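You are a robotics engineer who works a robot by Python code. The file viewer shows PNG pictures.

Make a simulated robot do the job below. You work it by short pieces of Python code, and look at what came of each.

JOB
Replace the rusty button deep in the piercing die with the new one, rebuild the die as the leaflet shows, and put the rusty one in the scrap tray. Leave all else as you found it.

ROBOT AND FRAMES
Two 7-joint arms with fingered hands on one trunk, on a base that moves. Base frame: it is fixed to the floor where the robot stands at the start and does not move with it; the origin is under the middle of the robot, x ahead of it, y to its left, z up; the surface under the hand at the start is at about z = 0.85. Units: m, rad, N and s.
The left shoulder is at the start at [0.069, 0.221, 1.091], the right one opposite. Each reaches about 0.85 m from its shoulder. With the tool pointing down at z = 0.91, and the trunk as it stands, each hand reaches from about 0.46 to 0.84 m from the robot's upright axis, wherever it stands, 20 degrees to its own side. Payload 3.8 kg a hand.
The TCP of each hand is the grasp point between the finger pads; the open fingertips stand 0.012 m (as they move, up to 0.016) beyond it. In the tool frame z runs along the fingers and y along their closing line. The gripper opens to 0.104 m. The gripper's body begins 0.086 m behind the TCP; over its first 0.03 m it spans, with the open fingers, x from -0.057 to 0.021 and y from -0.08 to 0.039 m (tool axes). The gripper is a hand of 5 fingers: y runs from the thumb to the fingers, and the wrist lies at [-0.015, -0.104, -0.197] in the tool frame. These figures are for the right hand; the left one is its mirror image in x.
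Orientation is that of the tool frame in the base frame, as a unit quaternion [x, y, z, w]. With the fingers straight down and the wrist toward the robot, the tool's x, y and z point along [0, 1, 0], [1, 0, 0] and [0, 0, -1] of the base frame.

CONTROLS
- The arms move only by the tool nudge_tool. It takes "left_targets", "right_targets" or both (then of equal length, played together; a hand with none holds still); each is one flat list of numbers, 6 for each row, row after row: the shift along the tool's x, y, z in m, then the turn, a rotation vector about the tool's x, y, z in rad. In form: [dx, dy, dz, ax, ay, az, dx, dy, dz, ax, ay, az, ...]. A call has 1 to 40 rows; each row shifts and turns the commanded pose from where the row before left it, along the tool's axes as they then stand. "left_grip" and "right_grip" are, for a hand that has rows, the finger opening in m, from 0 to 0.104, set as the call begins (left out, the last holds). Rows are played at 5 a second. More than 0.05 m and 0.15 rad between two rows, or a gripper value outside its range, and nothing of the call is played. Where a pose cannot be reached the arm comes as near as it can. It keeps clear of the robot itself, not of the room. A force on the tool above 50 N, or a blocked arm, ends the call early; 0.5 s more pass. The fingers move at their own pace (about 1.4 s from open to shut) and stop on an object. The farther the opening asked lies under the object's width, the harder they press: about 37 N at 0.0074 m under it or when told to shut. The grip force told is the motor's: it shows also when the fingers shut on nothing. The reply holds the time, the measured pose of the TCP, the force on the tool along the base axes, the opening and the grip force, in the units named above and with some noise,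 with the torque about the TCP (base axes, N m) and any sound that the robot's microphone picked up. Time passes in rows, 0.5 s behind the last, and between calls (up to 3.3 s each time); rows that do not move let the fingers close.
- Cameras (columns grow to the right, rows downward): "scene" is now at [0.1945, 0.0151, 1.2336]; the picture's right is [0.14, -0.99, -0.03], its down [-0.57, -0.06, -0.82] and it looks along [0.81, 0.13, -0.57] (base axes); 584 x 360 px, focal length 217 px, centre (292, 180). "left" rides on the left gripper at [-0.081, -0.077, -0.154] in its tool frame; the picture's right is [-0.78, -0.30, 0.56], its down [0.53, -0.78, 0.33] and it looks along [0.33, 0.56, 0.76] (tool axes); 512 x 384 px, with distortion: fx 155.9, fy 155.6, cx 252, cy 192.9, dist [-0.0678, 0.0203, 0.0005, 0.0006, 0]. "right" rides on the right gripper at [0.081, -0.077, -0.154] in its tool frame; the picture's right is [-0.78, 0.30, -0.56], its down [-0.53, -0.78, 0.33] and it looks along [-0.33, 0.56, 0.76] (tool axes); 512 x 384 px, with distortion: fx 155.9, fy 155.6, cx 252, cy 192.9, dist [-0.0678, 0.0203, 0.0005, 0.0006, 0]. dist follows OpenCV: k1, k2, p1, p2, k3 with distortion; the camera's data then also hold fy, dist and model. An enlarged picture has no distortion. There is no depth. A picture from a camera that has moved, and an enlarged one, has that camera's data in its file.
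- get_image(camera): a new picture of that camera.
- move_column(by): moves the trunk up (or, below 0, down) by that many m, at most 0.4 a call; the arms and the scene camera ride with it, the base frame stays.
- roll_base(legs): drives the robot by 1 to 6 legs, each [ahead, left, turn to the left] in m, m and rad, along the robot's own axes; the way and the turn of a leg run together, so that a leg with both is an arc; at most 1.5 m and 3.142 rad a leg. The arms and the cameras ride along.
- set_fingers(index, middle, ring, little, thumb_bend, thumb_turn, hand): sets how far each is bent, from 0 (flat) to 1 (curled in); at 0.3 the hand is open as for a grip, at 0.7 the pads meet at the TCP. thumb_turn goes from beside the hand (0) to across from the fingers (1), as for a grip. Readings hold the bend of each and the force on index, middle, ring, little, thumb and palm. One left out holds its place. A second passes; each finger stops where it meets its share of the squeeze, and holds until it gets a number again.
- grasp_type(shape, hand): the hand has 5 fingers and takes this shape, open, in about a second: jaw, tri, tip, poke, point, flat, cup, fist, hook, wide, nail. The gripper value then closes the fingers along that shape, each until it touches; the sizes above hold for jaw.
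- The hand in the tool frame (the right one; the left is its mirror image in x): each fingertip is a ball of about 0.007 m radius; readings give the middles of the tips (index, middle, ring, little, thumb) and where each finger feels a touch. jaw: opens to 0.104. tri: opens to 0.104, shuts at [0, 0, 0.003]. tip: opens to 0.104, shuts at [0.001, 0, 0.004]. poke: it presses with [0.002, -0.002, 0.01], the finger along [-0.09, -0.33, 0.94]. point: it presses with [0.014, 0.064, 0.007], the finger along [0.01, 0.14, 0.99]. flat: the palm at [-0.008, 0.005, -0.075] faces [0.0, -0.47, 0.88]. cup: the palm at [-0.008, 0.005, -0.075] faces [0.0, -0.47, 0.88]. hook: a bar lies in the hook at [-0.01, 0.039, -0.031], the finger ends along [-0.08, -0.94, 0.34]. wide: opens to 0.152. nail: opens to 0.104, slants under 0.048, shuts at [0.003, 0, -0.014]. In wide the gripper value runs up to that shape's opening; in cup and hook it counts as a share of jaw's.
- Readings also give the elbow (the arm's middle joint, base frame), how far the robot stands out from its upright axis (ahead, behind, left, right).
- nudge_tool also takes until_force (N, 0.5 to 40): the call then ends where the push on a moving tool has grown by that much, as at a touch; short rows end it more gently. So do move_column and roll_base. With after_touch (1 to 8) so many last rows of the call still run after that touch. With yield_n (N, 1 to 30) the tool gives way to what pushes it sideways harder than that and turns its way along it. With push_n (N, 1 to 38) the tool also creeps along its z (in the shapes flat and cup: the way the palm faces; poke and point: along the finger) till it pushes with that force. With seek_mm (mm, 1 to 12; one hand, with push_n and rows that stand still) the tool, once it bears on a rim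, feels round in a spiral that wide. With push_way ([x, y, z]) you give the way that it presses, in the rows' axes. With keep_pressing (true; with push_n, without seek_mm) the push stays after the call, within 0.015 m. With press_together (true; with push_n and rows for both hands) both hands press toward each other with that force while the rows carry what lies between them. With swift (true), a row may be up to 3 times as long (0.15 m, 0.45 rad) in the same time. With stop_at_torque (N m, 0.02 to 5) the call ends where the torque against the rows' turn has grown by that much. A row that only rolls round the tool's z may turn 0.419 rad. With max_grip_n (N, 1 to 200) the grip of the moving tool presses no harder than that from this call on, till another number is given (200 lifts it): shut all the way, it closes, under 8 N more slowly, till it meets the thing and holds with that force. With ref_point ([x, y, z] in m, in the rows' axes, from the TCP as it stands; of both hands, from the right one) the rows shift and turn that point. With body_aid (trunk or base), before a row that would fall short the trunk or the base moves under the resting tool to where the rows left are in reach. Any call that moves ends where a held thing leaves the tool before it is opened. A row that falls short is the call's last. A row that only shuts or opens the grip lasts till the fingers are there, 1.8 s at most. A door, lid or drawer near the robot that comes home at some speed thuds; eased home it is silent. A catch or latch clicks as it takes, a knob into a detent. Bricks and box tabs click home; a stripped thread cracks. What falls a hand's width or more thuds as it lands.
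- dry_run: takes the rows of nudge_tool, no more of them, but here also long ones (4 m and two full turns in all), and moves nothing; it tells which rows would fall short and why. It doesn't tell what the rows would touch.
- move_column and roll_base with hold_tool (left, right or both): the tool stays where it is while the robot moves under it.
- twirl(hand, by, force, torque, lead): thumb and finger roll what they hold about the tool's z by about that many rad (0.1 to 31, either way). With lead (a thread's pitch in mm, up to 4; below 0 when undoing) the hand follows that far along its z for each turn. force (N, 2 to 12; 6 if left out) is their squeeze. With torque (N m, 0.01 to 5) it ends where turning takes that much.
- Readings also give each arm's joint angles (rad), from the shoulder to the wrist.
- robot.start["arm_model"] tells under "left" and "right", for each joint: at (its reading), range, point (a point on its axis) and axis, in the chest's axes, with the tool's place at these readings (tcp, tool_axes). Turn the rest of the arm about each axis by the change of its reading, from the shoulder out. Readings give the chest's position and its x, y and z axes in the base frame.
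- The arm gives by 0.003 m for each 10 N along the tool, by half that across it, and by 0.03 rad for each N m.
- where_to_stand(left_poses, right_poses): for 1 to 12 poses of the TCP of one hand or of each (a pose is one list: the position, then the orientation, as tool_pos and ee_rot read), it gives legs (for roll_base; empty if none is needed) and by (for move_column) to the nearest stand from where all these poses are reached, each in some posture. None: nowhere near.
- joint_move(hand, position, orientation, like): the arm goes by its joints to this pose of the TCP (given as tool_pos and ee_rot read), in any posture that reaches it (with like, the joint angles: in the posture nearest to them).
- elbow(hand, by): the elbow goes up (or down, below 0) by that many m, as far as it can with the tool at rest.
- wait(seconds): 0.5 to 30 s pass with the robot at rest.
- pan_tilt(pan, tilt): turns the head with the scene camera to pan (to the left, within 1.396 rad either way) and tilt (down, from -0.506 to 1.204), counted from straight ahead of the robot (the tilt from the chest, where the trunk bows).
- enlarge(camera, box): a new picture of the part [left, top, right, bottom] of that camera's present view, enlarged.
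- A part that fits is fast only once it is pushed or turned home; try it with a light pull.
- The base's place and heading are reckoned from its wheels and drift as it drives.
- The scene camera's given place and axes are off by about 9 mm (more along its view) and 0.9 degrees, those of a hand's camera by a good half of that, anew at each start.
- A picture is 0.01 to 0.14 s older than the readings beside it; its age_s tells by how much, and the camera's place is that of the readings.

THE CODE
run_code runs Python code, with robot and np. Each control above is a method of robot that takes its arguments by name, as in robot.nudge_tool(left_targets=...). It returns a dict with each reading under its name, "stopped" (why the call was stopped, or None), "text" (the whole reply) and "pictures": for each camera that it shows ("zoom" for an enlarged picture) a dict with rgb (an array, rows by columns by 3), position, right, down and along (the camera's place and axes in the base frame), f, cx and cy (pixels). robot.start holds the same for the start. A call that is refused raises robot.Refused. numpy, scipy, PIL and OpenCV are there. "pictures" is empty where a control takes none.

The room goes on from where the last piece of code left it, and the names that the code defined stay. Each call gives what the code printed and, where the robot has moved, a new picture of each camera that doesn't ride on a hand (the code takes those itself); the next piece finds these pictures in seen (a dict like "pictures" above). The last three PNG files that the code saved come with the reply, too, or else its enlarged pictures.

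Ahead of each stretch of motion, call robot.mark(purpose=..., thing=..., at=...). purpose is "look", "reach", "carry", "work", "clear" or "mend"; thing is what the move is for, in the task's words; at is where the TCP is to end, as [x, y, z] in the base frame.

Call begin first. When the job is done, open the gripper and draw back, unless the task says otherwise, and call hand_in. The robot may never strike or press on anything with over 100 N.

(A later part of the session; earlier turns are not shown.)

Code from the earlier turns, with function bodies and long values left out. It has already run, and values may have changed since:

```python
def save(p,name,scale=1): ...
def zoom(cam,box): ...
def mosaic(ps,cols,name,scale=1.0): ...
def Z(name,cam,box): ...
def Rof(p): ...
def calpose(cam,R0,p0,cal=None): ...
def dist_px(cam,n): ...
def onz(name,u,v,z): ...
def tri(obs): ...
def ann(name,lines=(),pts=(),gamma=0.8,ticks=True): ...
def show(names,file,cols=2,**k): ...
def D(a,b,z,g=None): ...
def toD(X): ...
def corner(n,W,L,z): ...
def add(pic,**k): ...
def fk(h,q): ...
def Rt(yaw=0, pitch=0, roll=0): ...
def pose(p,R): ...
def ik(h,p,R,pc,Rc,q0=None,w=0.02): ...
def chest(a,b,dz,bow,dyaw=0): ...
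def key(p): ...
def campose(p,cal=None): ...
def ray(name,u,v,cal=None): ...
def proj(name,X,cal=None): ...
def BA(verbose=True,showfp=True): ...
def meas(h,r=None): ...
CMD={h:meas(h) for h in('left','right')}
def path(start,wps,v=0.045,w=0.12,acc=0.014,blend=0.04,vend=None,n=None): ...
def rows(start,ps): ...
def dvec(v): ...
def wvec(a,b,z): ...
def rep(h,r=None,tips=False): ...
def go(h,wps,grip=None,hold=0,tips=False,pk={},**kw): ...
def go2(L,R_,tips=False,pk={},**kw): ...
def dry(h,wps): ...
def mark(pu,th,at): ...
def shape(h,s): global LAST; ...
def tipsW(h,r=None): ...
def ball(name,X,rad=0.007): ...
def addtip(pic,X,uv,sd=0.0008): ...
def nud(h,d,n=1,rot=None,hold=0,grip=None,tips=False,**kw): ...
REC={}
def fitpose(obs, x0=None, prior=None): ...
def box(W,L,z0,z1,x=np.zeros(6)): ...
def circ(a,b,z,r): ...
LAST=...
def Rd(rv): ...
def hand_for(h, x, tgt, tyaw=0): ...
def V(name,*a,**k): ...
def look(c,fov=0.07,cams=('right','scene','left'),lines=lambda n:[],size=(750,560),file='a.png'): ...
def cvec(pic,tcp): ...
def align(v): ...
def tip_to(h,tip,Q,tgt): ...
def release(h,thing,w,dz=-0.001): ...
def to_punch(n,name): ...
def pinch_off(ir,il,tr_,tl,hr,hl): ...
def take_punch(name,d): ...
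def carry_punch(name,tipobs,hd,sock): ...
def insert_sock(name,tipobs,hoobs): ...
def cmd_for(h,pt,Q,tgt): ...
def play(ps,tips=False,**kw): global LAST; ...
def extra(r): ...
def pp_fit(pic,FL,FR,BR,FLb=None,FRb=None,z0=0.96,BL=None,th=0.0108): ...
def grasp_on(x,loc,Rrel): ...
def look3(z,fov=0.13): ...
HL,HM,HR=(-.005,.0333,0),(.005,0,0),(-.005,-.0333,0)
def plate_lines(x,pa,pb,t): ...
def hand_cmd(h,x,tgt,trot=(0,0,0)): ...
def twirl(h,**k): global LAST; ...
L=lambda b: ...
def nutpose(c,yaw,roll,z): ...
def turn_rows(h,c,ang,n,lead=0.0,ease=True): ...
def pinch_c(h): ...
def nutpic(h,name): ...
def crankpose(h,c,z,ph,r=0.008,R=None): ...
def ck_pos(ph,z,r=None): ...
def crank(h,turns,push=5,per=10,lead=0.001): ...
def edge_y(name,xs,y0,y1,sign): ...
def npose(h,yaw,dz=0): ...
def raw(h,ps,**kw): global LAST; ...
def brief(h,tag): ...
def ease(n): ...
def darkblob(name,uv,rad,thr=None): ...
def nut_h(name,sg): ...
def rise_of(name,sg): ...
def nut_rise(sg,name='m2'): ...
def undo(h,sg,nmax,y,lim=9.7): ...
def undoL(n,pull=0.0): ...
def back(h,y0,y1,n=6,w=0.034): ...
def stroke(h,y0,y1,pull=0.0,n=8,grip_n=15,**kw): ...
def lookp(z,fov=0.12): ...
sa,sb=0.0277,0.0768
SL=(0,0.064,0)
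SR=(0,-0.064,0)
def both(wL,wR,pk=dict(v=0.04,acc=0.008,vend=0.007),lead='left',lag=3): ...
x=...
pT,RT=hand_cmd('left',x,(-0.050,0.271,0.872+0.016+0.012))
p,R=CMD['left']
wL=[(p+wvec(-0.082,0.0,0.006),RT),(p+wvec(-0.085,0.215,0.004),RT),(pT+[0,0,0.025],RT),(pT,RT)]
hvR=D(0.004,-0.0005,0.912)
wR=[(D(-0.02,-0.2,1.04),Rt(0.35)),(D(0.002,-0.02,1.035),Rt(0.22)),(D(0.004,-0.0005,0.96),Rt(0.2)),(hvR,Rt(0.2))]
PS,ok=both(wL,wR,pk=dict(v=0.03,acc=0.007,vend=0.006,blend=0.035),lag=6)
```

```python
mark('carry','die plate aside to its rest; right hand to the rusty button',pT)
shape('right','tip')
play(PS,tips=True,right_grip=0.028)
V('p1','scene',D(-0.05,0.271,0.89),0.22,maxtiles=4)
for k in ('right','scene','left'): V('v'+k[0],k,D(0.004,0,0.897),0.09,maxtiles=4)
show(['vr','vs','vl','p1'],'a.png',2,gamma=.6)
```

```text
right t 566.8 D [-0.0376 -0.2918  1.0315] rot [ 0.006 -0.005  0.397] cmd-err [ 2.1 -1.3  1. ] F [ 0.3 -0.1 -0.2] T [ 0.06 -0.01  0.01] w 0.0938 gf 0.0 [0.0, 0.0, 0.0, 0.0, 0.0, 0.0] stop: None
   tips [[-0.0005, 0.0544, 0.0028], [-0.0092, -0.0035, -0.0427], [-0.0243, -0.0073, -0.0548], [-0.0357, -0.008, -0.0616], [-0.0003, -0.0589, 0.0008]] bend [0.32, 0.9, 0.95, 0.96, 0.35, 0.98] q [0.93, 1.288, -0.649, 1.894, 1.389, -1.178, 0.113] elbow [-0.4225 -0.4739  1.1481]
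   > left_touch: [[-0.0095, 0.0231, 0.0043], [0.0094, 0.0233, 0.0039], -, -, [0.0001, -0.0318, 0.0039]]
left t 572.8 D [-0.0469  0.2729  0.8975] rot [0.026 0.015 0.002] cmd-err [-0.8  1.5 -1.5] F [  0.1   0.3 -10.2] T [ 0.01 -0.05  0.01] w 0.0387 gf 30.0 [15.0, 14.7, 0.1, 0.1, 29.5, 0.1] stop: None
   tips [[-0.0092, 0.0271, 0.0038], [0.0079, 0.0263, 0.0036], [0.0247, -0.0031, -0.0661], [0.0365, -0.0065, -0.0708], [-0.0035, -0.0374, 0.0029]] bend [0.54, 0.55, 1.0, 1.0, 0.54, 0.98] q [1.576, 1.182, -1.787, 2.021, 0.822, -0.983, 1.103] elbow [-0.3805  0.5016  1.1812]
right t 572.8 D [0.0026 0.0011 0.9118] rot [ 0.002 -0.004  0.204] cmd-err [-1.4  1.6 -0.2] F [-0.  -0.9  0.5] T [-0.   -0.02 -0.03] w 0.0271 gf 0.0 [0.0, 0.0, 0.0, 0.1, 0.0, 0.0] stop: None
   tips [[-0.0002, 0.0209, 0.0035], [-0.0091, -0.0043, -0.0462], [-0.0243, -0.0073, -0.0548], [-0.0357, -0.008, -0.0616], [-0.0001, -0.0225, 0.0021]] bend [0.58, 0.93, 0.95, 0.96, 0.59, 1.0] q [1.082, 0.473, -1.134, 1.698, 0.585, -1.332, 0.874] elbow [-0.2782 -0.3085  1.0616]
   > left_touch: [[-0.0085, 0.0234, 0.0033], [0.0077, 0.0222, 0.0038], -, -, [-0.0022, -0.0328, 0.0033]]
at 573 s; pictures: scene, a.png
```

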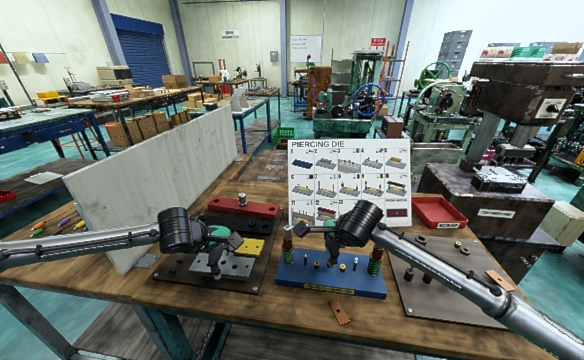

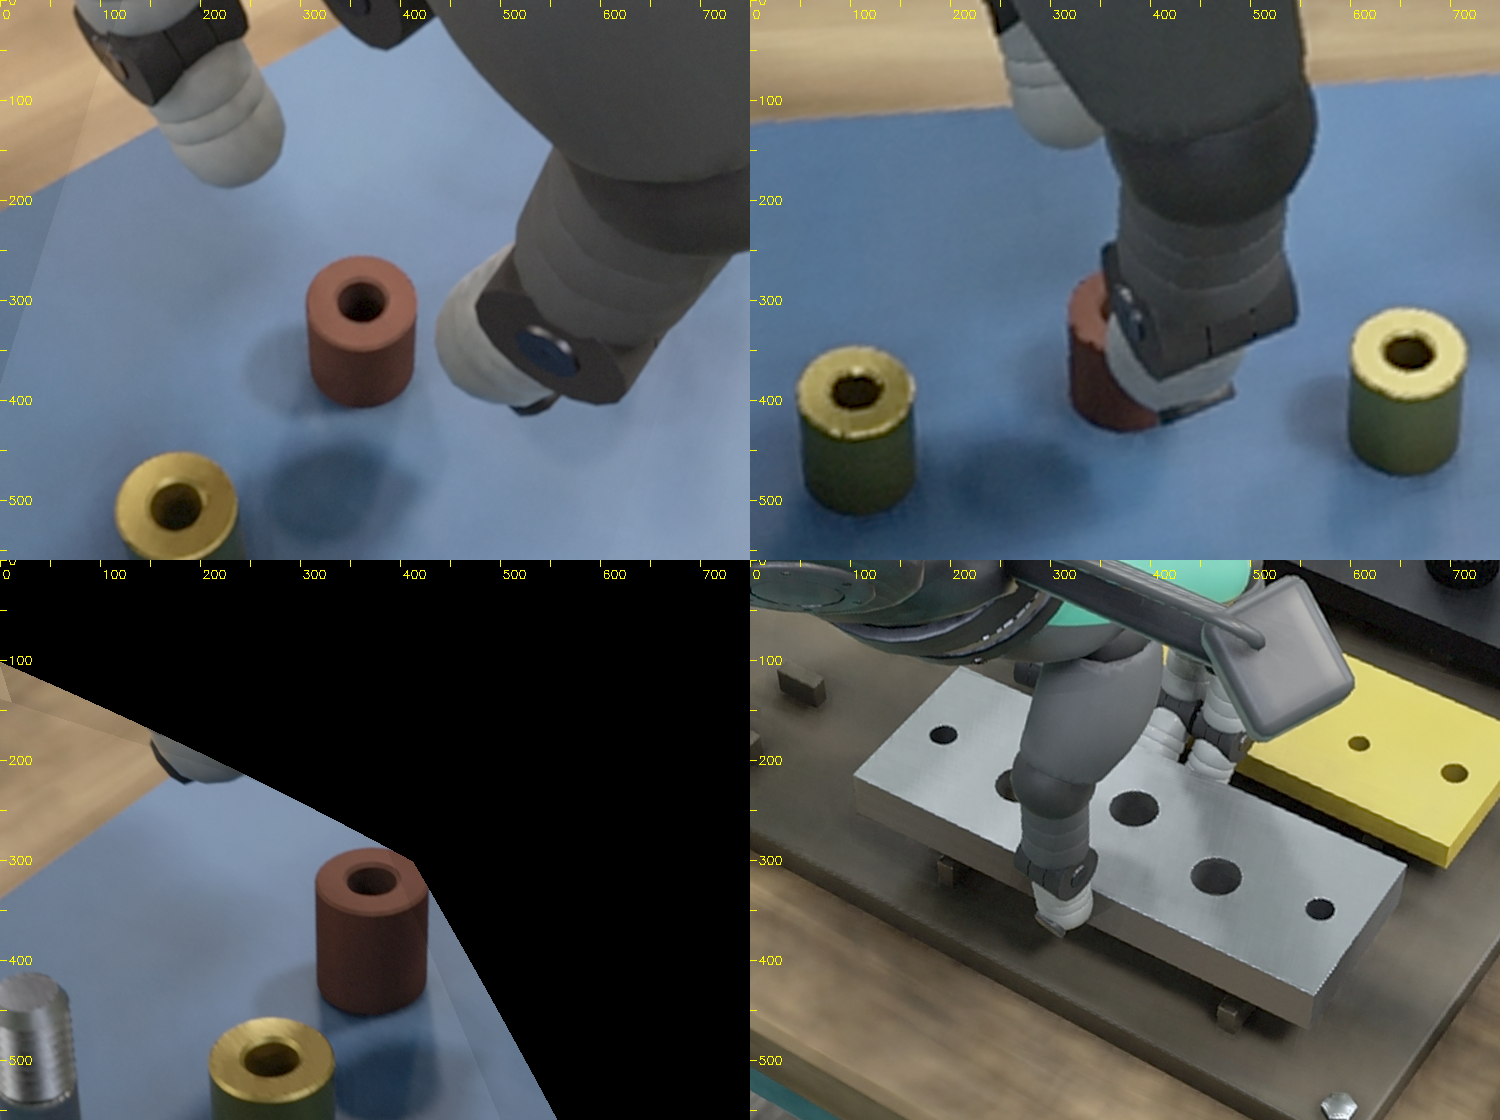

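```python
rb=onz('vr',361,300,0.8905); print('rusty by own cam',toD(rb),toD(onz('vr',176,505,0.8905)))
mark('carry','die plate onto its rest',CMD['left'][0]+[0,0,-0.012])
nud('left',(0,0,-0.018),4,until_force=7,tips=True)
REC['dp_place']=meas('left')
release('left','die plate',0.062,dz=-0.0015)
CMD['right']=meas('right'); p,R=CMD['right']
PCr=np.array([0.0,-0.001,0.0035])
q=np.r_[rb[:2],0.8852]-R@PCr; print(toD(q))
mark('reach','rusty button',q)
go('right',[(q+[0,0,0.01],R),(q,R)],pk=dict(v=0.008,acc=0.005,blend=0.005),until_force=2.5)
V('p1','scene',D(-0.05,0.271,0.885),0.22,maxtiles=4)
for k in ('right','scene','left'): V('v'+k[0],k,D(0.004,0,0.885),0.07,maxtiles=4)
show(['vr','vs','vl','p1'],'a.png',2,gamma=.6)
```

```text
rusty by own cam [0.006  0.0007 0.8905] [-0.0041  0.0339  0.8905]
left t 574.3 D [-0.0466  0.2719  0.8856] rot [0.027 0.013 0.002] cmd-err [-0.5  0.5  4.6] F [-0.  -0.3 -8.5] T [-0.05 -0.12  0.  ] w 0.0391 gf 30.4 [14.7, 15.4, 0.0, 0.0, 29.9, 0.0] stop: stopped in row 4 (left hand): the force on the tool changed by as much as was asked; the commanded pose now lies on the row's line, as far along as the tool got
   tips [[-0.0088, 0.026, 0.0042], [0.0079, 0.0263, 0.0036], [0.0247, -0.0031, -0.0661], [0.0365, -0.0065, -0.0708], [-0.0025, -0.0378, 0.0038]] bend [0.55, 0.56, 1.0, 1.0, 0.55, 0.99] q [1.548, 1.171, -1.787, 2.005, 0.792, -0.963, 1.121] elbow [-0.3743  0.5052  1.1794]
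   > left_touch: [[-0.0081, 0.0216, 0.0036], [0.0084, 0.0222, 0.0035], -, -, [-0.0018, -0.0338, 0.003]]
left t 576.1 D [-0.0471  0.2727  0.8841] rot [0.027 0.013 0.004] cmd-err [-0.6  0.8 -0. ] F [-1.3 -0.7 -0.5] T [-0.03  0.03 -0.03] w 0.0645 gf 0.1 [0.1, 0.0, 0.0, 0.0, 0.7, 0.1] stop: None
   > left_touch: [-, -, -, -, [-0.0002, -0.0331, 0.0035]]
[0.007  0.0009 0.8887]
right t 578.4 D [0.0078 0.0034 0.8875] rot [ 0.002 -0.004  0.204] cmd-err [ 0.8  2.6 -1.2] F [-0.6 -0.2  0.1] T [ 0.02 -0.   -0.02] w 0.0271 gf 0.1 [0.0, 0.1, 0.0, 0.0, 0.0, 0.0] stop: None
   > left_touch: [-, -, -, -, [0.0001, -0.0332, 0.0031]]
at 578 s; pictures: scene, a.png
```

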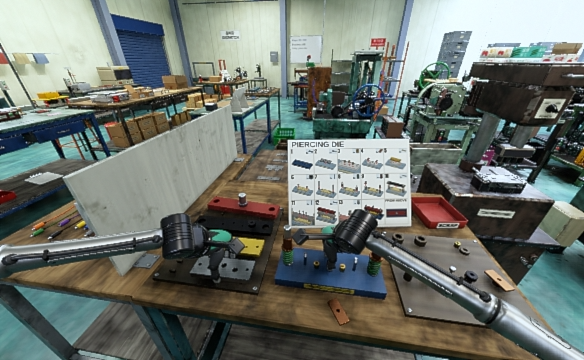

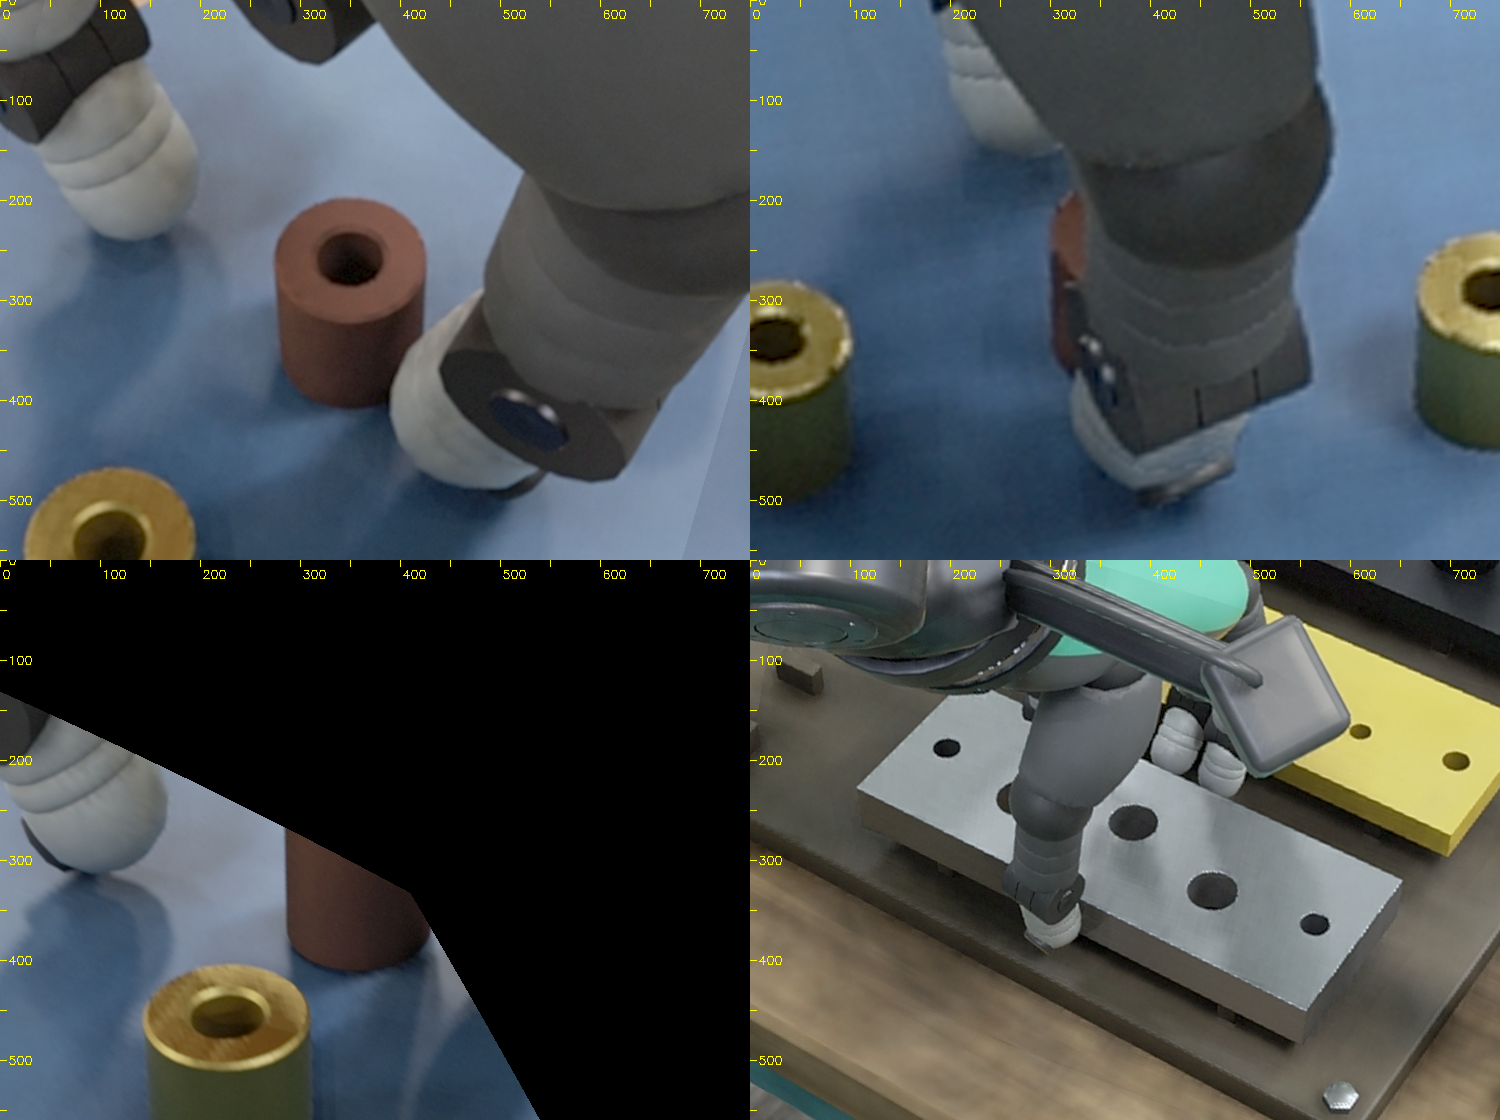

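```python
rb=onz('vr',351,257,0.8905); p,R=meas('right'); loc=(rb-p)@R; print(toD(rb),loc)
d=dvec(R@np.array([loc[0]-0.0,loc[1]+0.0012,0])); print(d)
mark('reach','rusty button',p+wvec(d[0],d[1],0.0005))
nud('right',(d[0],d[1],0.0005),2)
nud('right',(0,0,0),1,hold=3,grip=0.0,max_grip_n=5,tips=True)
REC['rusty_grasp']=meas('right')
for k in ('right','scene','left'): V('v'+k[0],k,D(0.004,0,0.885),0.07,maxtiles=4)
show(['vr','vs','vl'],'a.png',2,gamma=.6)
```

```text
[0.0044 0.0025 0.8905] [-0.0002 -0.0035 -0.003 ]
[-0.0022 -0.0007 -0.    ]
right t 579.3 D [0.0054 0.002  0.8895] rot [ 0.002 -0.004  0.204] cmd-err [0.4 0.9 0.7] F [-0.3 -0.8  0.5] T [ 0.01 -0.01  0.01] w 0.0271 gf 0.1 [0.1, 0.1, 0.0, 0.1, 0.0, 0.0] stop: None
   > left_touch: [-, -, -, -, [0.0003, -0.0331, 0.0016]]
right t 581.5 D [0.0054 0.002  0.8897] rot [ 0.002 -0.004  0.204] cmd-err [0.3 0.6 0.7] F [0.5 0.1 0.4] T [ 0.01 -0.01  0.01] w 0.0041 gf 4.7 [6.3, 0.1, 0.0, 0.0, 6.2, 0.0] stop: None
   tips [[0.0018, 0.0083, 0.0048], [-0.009, -0.0027, -0.0562], [-0.0244, -0.0063, -0.0629], [-0.0354, -0.0065, -0.0689], [-0.001, -0.0135, 0.0034]] bend [0.66, 0.99, 1.0, 1.0, 0.66, 1.0] q [1.051, 0.457, -1.15, 1.651, 0.552, -1.281, 0.873] elbow [-0.2833 -0.3036  1.0533]
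   > left_mean force: [-3.4, 0.67, 0.07]
   > left_touch: [-, -, -, -, [0.0002, -0.033, 0.0037]]
   > right_mean force: [-0.06, -0.02, 0.21]
   > right_touch: [[0.0006, 0.004, 0.0052], -, -, -, [0.0013, -0.0085, 0.0031]]
at 581 s; pictures: scene, a.png
```

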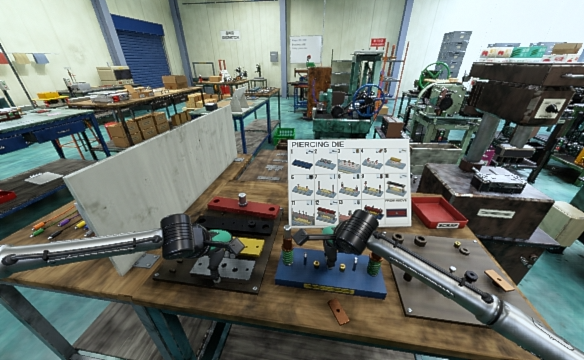

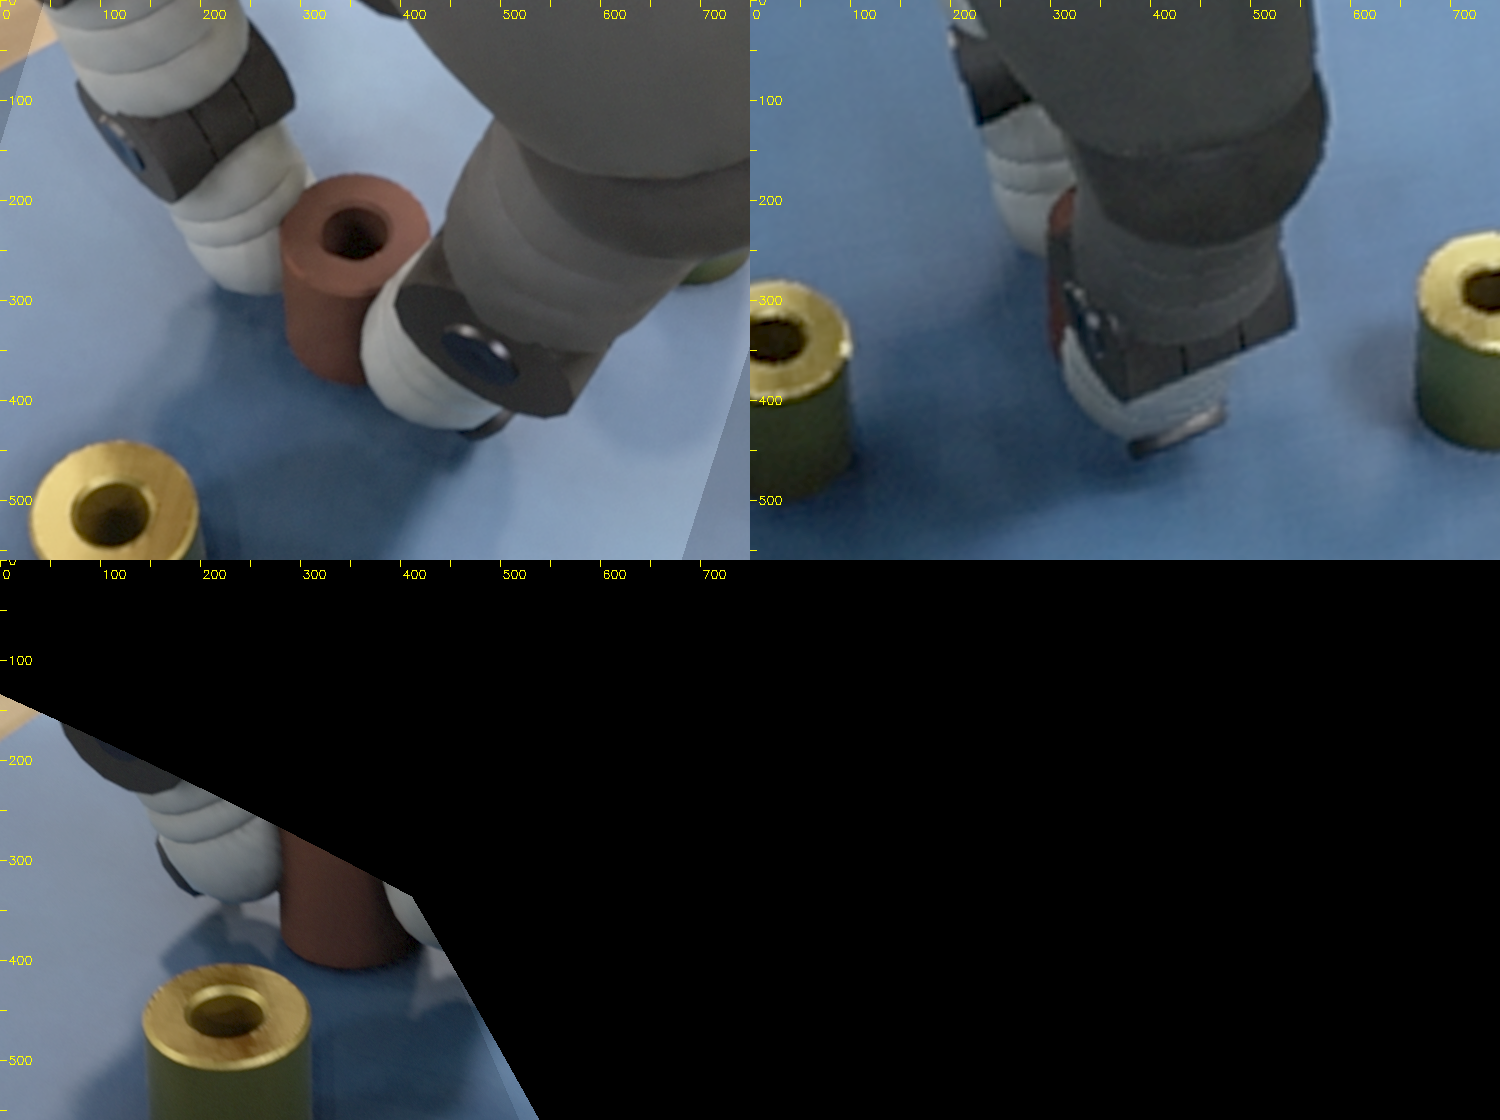

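```python
p,R=CMD['right']; mark('carry','rusty button to the right board',D(0.09,-0.33,0.876))
go('right',[(p+[0,0,0.03],R)],pk=dict(v=0.012,acc=0.004,vend=0.012),tips=True)
for k in ('right','scene'): V('v'+k[0],k,D(0.004,0,0.905),0.09,maxtiles=4)
show(['vr','vs'],'a.png',2,gamma=.6)
```

```text
right t 582.8 D [0.0048 0.0021 0.9189] rot [ 0.002 -0.004  0.204] cmd-err [-0.5  0.5 -0.4] F [ 0.2  0.7 -0.3] T [ 0.02 -0.02  0.  ] w 0.0041 gf 5.1 [6.1, 0.1, 0.0, 0.0, 6.1, 0.1] stop: None
   tips [[0.0018, 0.0083, 0.0048], [-0.009, -0.0018, -0.0575], [-0.0255, -0.005, -0.0641], [-0.0375, -0.0061, -0.0686], [-0.001, -0.0135, 0.0034]] bend [0.66, 1.0, 1.0, 1.0, 0.66, 1.0] q [1.087, 0.457, -1.119, 1.681, 0.59, -1.34, 0.857] elbow [-0.28   -0.3061  1.0608]
   > left_touch: [-, -, -, -, [0.0001, -0.0325, 0.0036]]
   > right_touch: [[-0.0002, 0.0045, 0.0049], -, -, -, [0.001, -0.0095, 0.0039]]
at 583 s; pictures: scene, a.png
```

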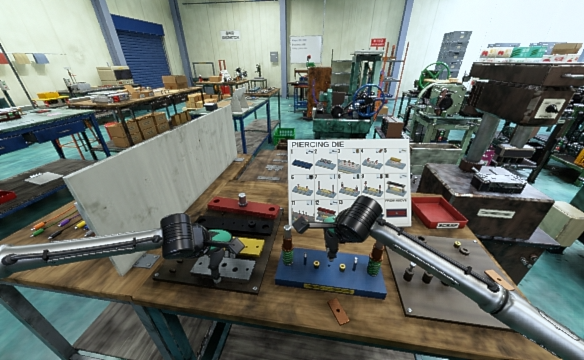

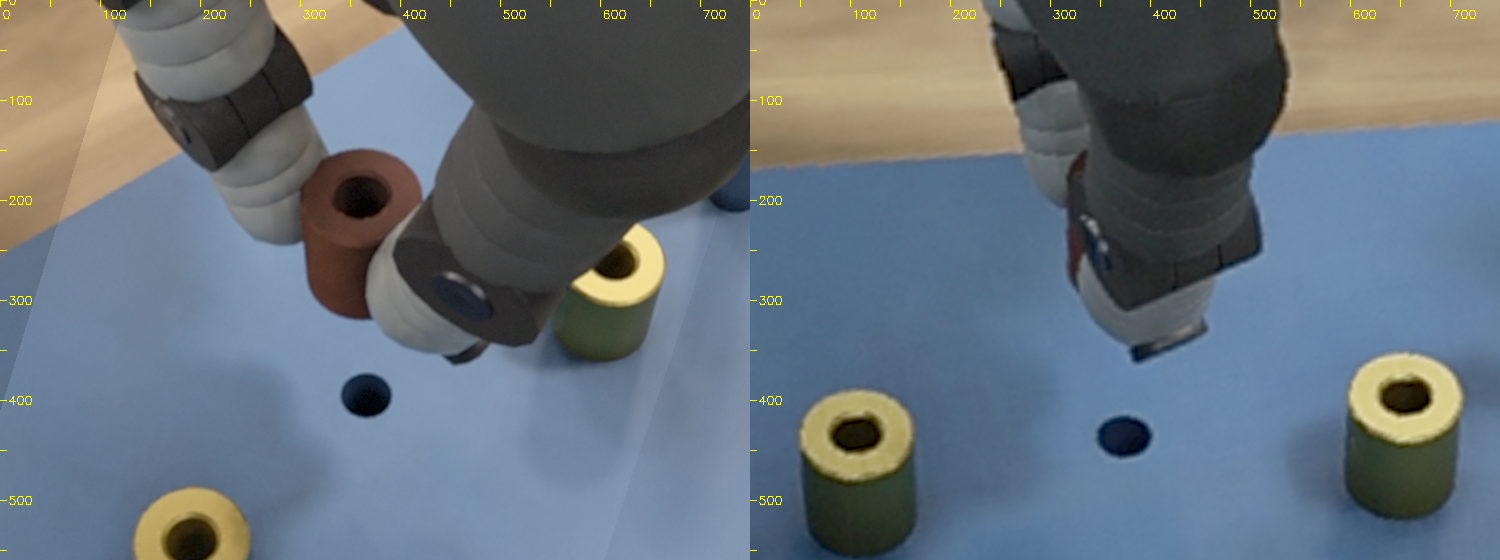

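```python
p,R=CMD['right']; Rq=Rt(-0.3); pq=D(0.092,-0.328,0.8754+0.008)
wR=[(p+wvec(0.01,-0.003,0.03),R),(D(0.088,-0.05,0.965),Rt(0.15)),(D(0.092,-0.26,0.955),Rt(-0.15)),(pq+[0,0,0.02],Rq),(pq,Rq)]
dry('right',wR)
mark('carry','rusty button to the right board',pq+[0,0,-0.008])
go('right',wR,pk=dict(v=0.035,acc=0.008,vend=0.006),tips=True)
if not LAST['stopped']: nud('right',(0,0,-0.013),3,until_force=1.5,tips=True)
REC['rusty_place']=meas('right')
V('p1','scene',D(0.115,-0.355,0.87),0.12,maxtiles=4); V('p2','right',D(0.115,-0.355,0.87),0.12,maxtiles=4); show(['p1','p2'],'a.png',2,gamma=.6)
```

```text
every row is in reach
right fingertips at the last pose, as now bent (base frame): [[0.685, -0.244, 0.878], [0.67, -0.246, 0.94], [0.659, -0.257, 0.947], [0.651, -0.266, 0.952], [0.666, -0.232, 0.88]]
right t 586.7 D [ 0.0929 -0.3273  0.8837] rot [-0.003  0.002 -0.297] cmd-err [0.9 0.7 0.3] F [-0.5 -0.4  0.4] T [-0.02  0.03  0.01] w 0.0041 gf 5.0 [6.1, 0.0, 0.0, 0.0, 6.1, 0.0] stop: None
   tips [[0.0018, 0.0083, 0.0048], [-0.009, -0.0018, -0.0575], [-0.0255, -0.005, -0.0641], [-0.0375, -0.0061, -0.0686], [-0.001, -0.0135, 0.0034]] bend [0.66, 1.0, 1.0, 1.0, 0.66, 1.0] q [1.023, 0.822, -0.93, 1.304, 0.714, -1.087, 0.74] elbow [-0.3299 -0.398   1.0876]
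   > left_touch: [-, -, -, -, [0.0002, -0.0322, 0.0027]]
   > right_touch: [[-0.0003, 0.0027, 0.0044], -, -, -, [0.0012, -0.0093, 0.0023]]
right t 588.0 D [ 0.092  -0.3286  0.8765] rot [-0.003  0.002 -0.297] cmd-err [-0.3 -0.8  6. ] F [-0.1  0.7 -0.2] T [0.03 0.01 0.03] w 0.0039 gf 5.2 [6.5, 0.0, 0.0, 0.0, 6.1, 0.1] stop: stopped in row 3 (right hand): the force on the tool changed by as much as was asked; the commanded pose now lies on the row's line, as far along as the tool got
   tips [[0.0018, 0.0083, 0.0048], [-0.009, -0.0018, -0.0575], [-0.0255, -0.005, -0.0641], [-0.0375, -0.0061, -0.0686], [-0.001, -0.0135, 0.0034]] bend [0.66, 1.0, 1.0, 1.0, 0.66, 1.0] q [1.012, 0.813, -0.93, 1.292, 0.705, -1.073, 0.74] elbow [-0.331  -0.3921  1.0825]
   > left_touch: [-, -, -, -, [0.0004, -0.0314, 0.003]]
   > right_touch: [[0.0004, 0.0042, 0.0045], -, -, -, [0.0013, -0.0085, 0.0031]]
at 588 s; pictures: scene, a.png
```

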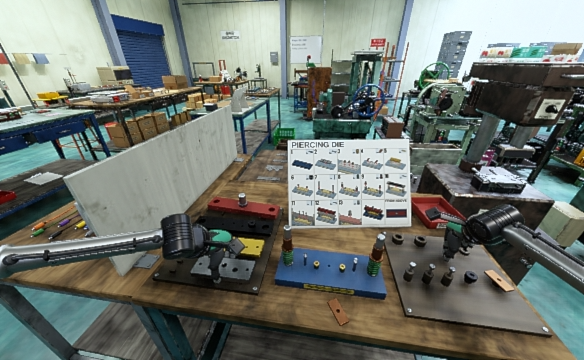

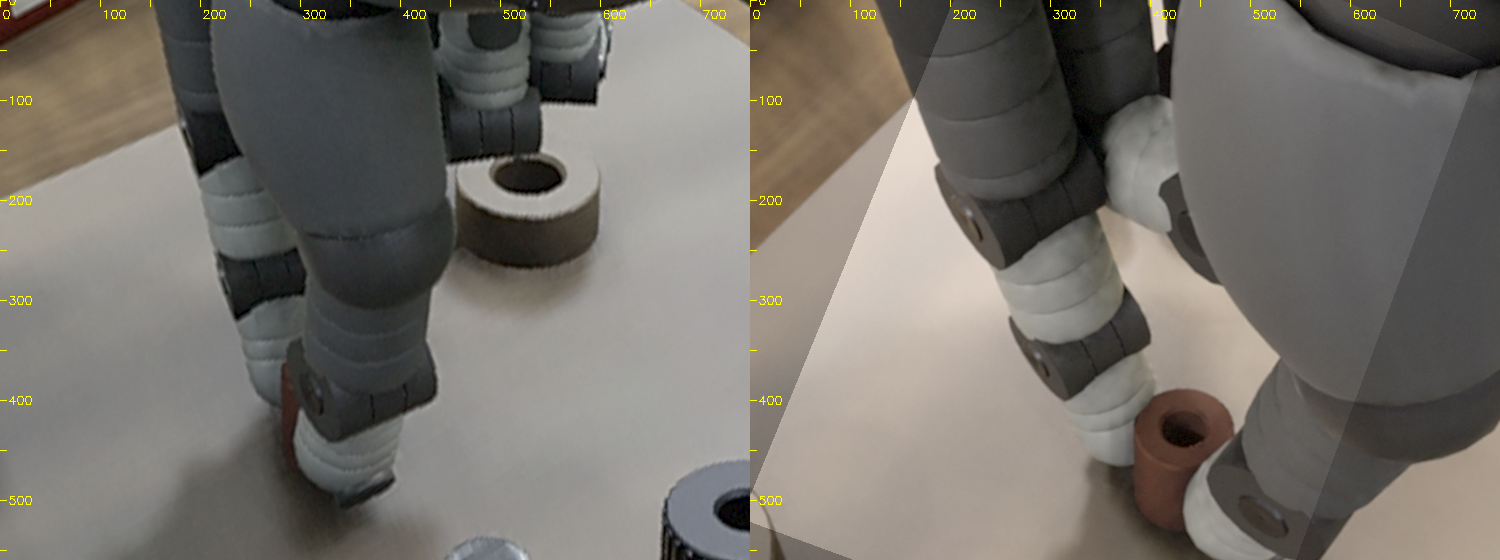

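```python
release('right','rusty button',0.026,dz=-0.0005)
p,R=CMD['right']; Rn_=Rt(-0.8); hv=D(0.1405,-0.378,0.897)-Rn_@PCr
mark('reach','new button',hv+[0,0,-0.022])
go('right',[(p+[0,0,0.03],R),(hv+[0,0,0.012],Rn_),(hv,Rn_)],pk=dict(v=0.02,acc=0.007,blend=0.015),tips=True)
V('p1','scene',D(0.125,-0.36,0.877),0.1,maxtiles=4); V('p2','right',D(0.14,-0.378,0.878),0.08,maxtiles=4)
V('vs','scene',D(-0.05,0.271,0.885),0.2,maxtiles=4); V('vl','left',D(-0.05,0.262,0.885),0.15,maxtiles=4)
show(['p1','p2','vs','vl'],'a.png',2,gamma=.6); rep('left',tips=True)
```

```text
right t 589.9 D [ 0.0931 -0.3297  0.8763] rot [-0.003  0.002 -0.297] cmd-err [ 1.1 -1.1  0.3] F [-0.2  0.6  0.3] T [-0.02  0.02  0.01] w 0.0243 gf 0.1 [0.0, 0.0, 0.1, 0.0, 0.0, 0.0] stop: None
   > left_touch: [-, -, -, -, [0.0003, -0.0325, 0.0035]]
right t 592.3 D [ 0.1406 -0.3785  0.9006] rot [ 0.002 -0.004 -0.804] cmd-err [-0.6  0.3  0.1] F [-0.6  0.3  0.3] T [ 0.   -0.07  0.  ] w 0.0242 gf 0.0 [0.0, 0.0, 0.0, 0.0, 0.0, 0.1] stop: None
   tips [[-0.0002, 0.0195, 0.0036], [-0.0078, -0.0045, -0.047], [-0.0246, -0.0072, -0.0546], [-0.0361, -0.0081, -0.0615], [-0.0006, -0.0209, 0.0033]] bend [0.59, 0.93, 0.95, 0.96, 0.61, 1.0] q [1.211, 0.565, -0.92, 0.836, 0.487, -1.227, 1.033] elbow [-0.2719 -0.3355  1.1056]
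   > left_touch: [-, -, -, -, [-0.0006, -0.0318, 0.0028]]
left t 592.3 D [-0.0468  0.2725  0.883 ] rot [0.027 0.013 0.002] cmd-err [ 0.   0.3 -1.1] F [-1.8  0.7 -0.4] T [-0.02  0.02  0.  ] w 0.0642 gf 0.1 [0.1, 0.1, 0.0, 0.0, 1.7, 0.0] stop: None
   tips [[-0.0071, 0.0383, 0.0052], [0.0088, 0.0382, 0.004], [0.0251, -0.0064, -0.055], [0.0363, -0.0089, -0.0625], [-0.0003, -0.0385, 0.0025]] bend [0.46, 0.46, 0.95, 0.96, 0.45, 1.0] q [1.539, 1.168, -1.789, 1.995, 0.791, -0.956, 1.117] elbow [-0.3744  0.4983  1.178 ]
at 592 s; pictures: scene, a.png
```

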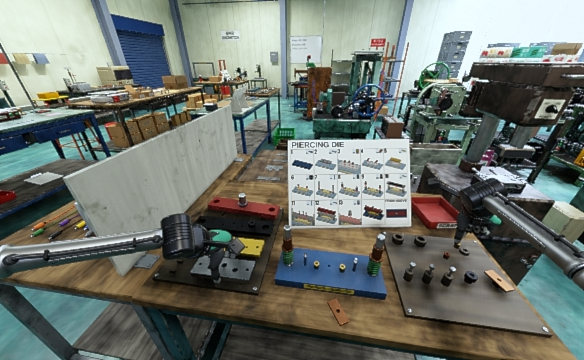

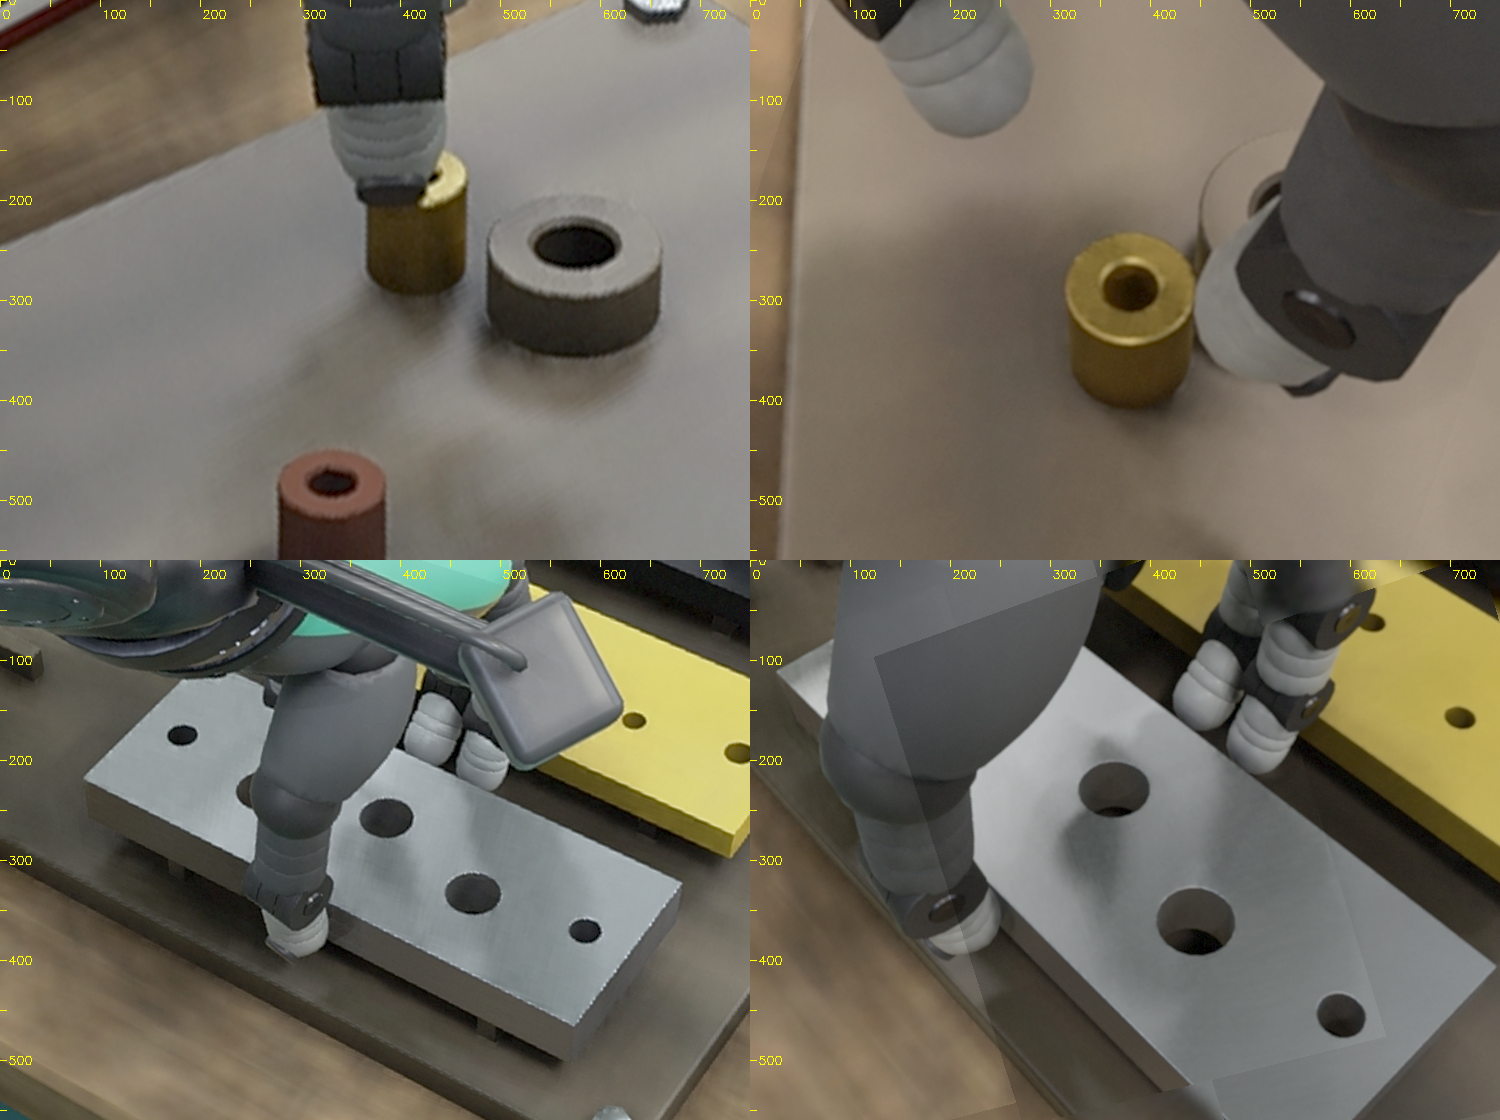

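```python
x=fitpose([('vs',HM,386,258),('vs',HR,472,333),('vs',SR,585,370),('vs',SL,182,175),('vs',(-sa,sb,0),84,218),('vs',(-sa,-sb,0),573,464),('vs',(sa,-sb,0),682,326),('vl',HM,364,228),('vl',HR,446,361),('vl',SR,591,455),('vl',(sa,-sb,0),745,405)],[-0.05,0.271,0.888,0,0,0],prior=[.05,.05,.003,.003,.003,.2])
c=(onz('vl',364,228,x[2])-wvec(0.005,0,0)); print('own cam centre',toD(c))
CMD['left']=meas('left'); Rg=Rd((0,-0.015,x[5]))@Rt()
q=np.r_[c[:2],x[2]-0.0035]+wvec(0.003,0.0,0)
print(toD(q)); mark('reach','die plate',q)
go('left',[(q,Rg)],pk=dict(v=0.004,acc=0.003,w=0.03))
nud('left',(0,0,0),1,hold=3,grip=0.0,max_grip_n=25,tips=True)
print([toD(t).round(4) for t in tipsW('left')[[0,1,4]]])
V('vs','scene',D(-0.05,0.271,0.885),0.2,maxtiles=4); V('vl','left',D(-0.05,0.262,0.885),0.15,maxtiles=4); show(['vs','vl'],'a.png',2,gamma=.6)
```

```text
pose [-0.0487  0.2718  0.8874 -0.0001  0.0011  0.0048] res [-0.5  0.3 -0.3  0.8 -1.2  1.4 -0.3  0.6 -0.9 -0.2 -0.3  0.9 -2.5 -2.   1.2 -0.5  0.6 -1.3  1.2 -0.1  1.4  1.3]
own cam centre [-0.049   0.2718  0.8874]
[-0.046   0.2718  0.8839]
left t 593.1 D [-0.0466  0.272   0.8839] rot [-0.001 -0.012 -0.001] cmd-err [-0.6  0.2 -0. ] F [-1.7 -0.2  0. ] T [-0.01 -0.   -0.02] w 0.0615 gf 0.0 [0.0, 0.1, 0.0, 0.0, 2.3, 0.1] stop: None
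   > left_touch: [-, -, -, -, [0.0004, -0.0338, 0.0022]]
left t 595.0 D [-0.0453  0.2715  0.8848] rot [-0.003 -0.01  -0.001] cmd-err [ 0.9 -0.4  0.9] F [ 0.7 -0.2 -0.1] T [-0.02  0.06  0.05] w 0.0443 gf 25.3 [12.7, 12.1, 0.0, 0.0, 23.7, 0.0] stop: None
   tips [[-0.0075, 0.0253, 0.0044], [0.0089, 0.0257, 0.0034], [0.0247, -0.0078, -0.0615], [0.0363, -0.0083, -0.0667], [-0.0003, -0.0386, 0.0033]] bend [0.55, 0.55, 0.99, 1.0, 0.51, 1.0] q [1.527, 1.187, -1.782, 2.007, 0.766, -0.92, 1.14] elbow [-0.3802  0.504   1.1779]
   > left_mean force: [-0.15, 0.28, -0.01]
   > left_touch: [[-0.0086, 0.0223, 0.0046], [0.009, 0.0219, 0.0043], -, -, [0.0008, -0.0339, 0.003]]
   > right_mean force: [0.09, -0.02, -0.05]
[array([-0.02  ,  0.264 ,  0.8807]), array([-0.0196,  0.2804,  0.8816]), array([-0.0839,  0.2712,  0.8811])]
at 595 s; pictures: scene, a.png
```

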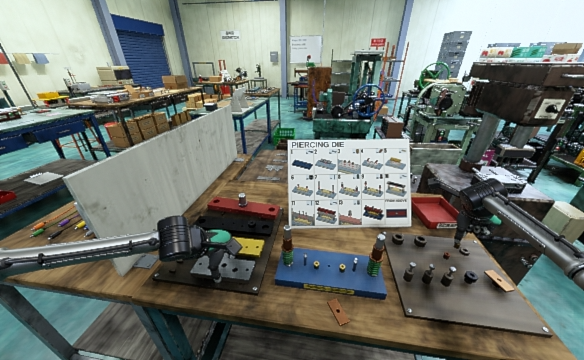

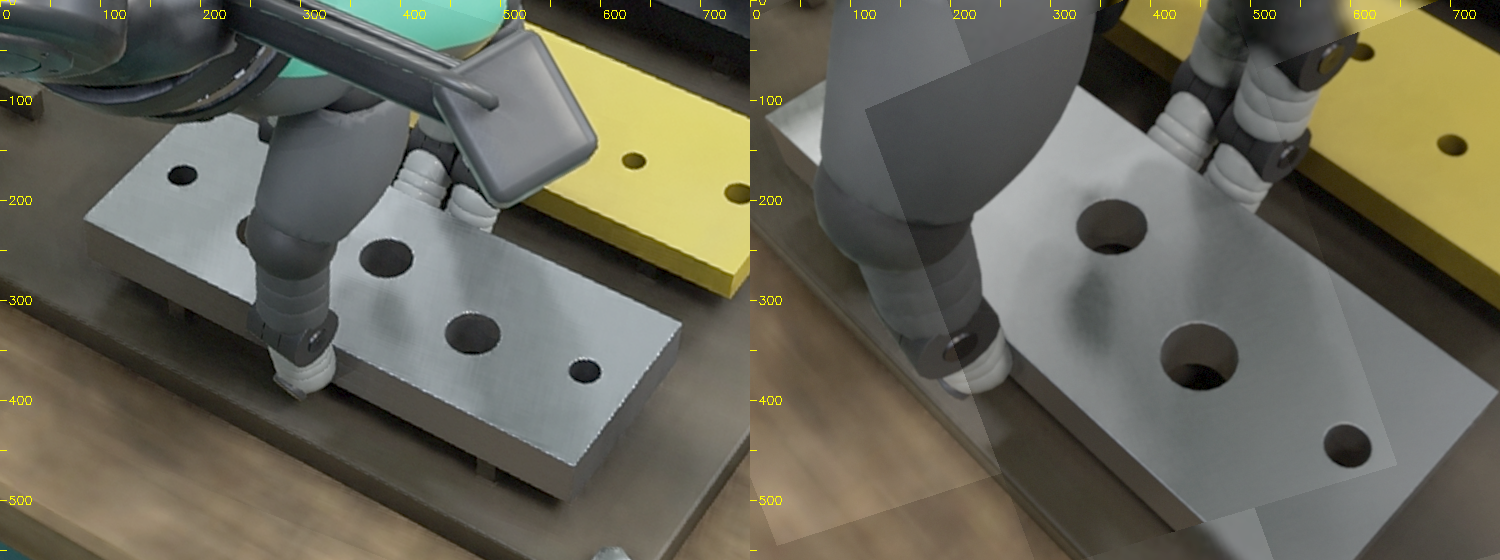

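```python
pT,RT=hand_cmd('left',x,(0.0,0.0,0.9425+0.002),(0,0.012,0))
p,R=CMD['left']; zc=0.956
wL=[(p+[0,0,0.03],R),(np.r_[D(-0.08,0.215,0)[:2],zc],RT),(np.r_[D(-0.08,0.0,0)[:2],zc],RT),(pT+[0,0,0.008],RT),(pT,RT)]
ps=path(CMD['left'],wL,v=0.03,acc=0.006,vend=0.005,blend=0.035); print([tuple(toD(q[0]).round(3).tolist()) for q in ps]); dry('left',wL)
mark('carry','die plate back over the studs',pT)
play({'left':ps},tips=True)
def lookq(z,fov=0.15,zs=None):
    V('w','scene',D(0,0,z if zs is None else zs),0.22,(1500,700),maxtiles=5); V('vl','left',D(0,-0.015,z),fov,(1500,800),maxtiles=5); mosaic([ann('w',gamma=.7),ann('vl',gamma=.6)],1,'a.png')
lookq(0.935,0.2,0.915)
```

```text
[(-0.046, 0.272, 0.89), (-0.047, 0.27, 0.901), (-0.051, 0.264, 0.917), (-0.06, 0.248, 0.931), (-0.072, 0.226, 0.946), (-0.079, 0.2, 0.954), (-0.08, 0.171, 0.956), (-0.08, 0.142, 0.956), (-0.08, 0.113, 0.956), (-0.08, 0.084, 0.956), (-0.08, 0.055, 0.956), (-0.079, 0.026, 0.956), (-0.063, 0.003, 0.955), (-0.04, -0.0, 0.953), (-0.021, -0.0, 0.951), (-0.006, -0.0, 0.95), (0.002, -0.0, 0.946), (0.003, -0.0, 0.941)]
every row is in reach
left fingertips at the last pose, as now bent (base frame): [[0.713, 0.085, 0.938], [0.718, 0.102, 0.938], [0.691, 0.127, 1.002], [0.694, 0.138, 1.008], [0.654, 0.112, 0.938]]
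left t 599.5 D [0.0043 0.0002 0.9409] rot [-0.004  0.001  0.002] cmd-err [ 1.5  0.2 -0.4] F [ 1.9 -0.6 -9.8] T [-0.02 -0.09  0.  ] w 0.0416 gf 24.8 [12.7, 12.3, 0.0, 0.1, 24.8, 0.0] stop: None
   tips [[-0.0075, 0.0253, 0.0044], [0.0089, 0.0257, 0.0034], [0.0246, -0.0047, -0.066], [0.0369, -0.0049, -0.0707], [-0.0003, -0.0386, 0.0033]] bend [0.55, 0.55, 1.0, 1.0, 0.53, 1.0] q [1.576, 0.349, -1.653, 1.593, 0.855, -1.292, 1.381] elbow [-0.2324  0.3125  1.1786]
   > left_touch: [[-0.0076, 0.0217, 0.004], [0.0095, 0.0231, 0.004], -, -, [0.0001, -0.0341, 0.0024]]
at 600 s; pictures: scene, a.png
```

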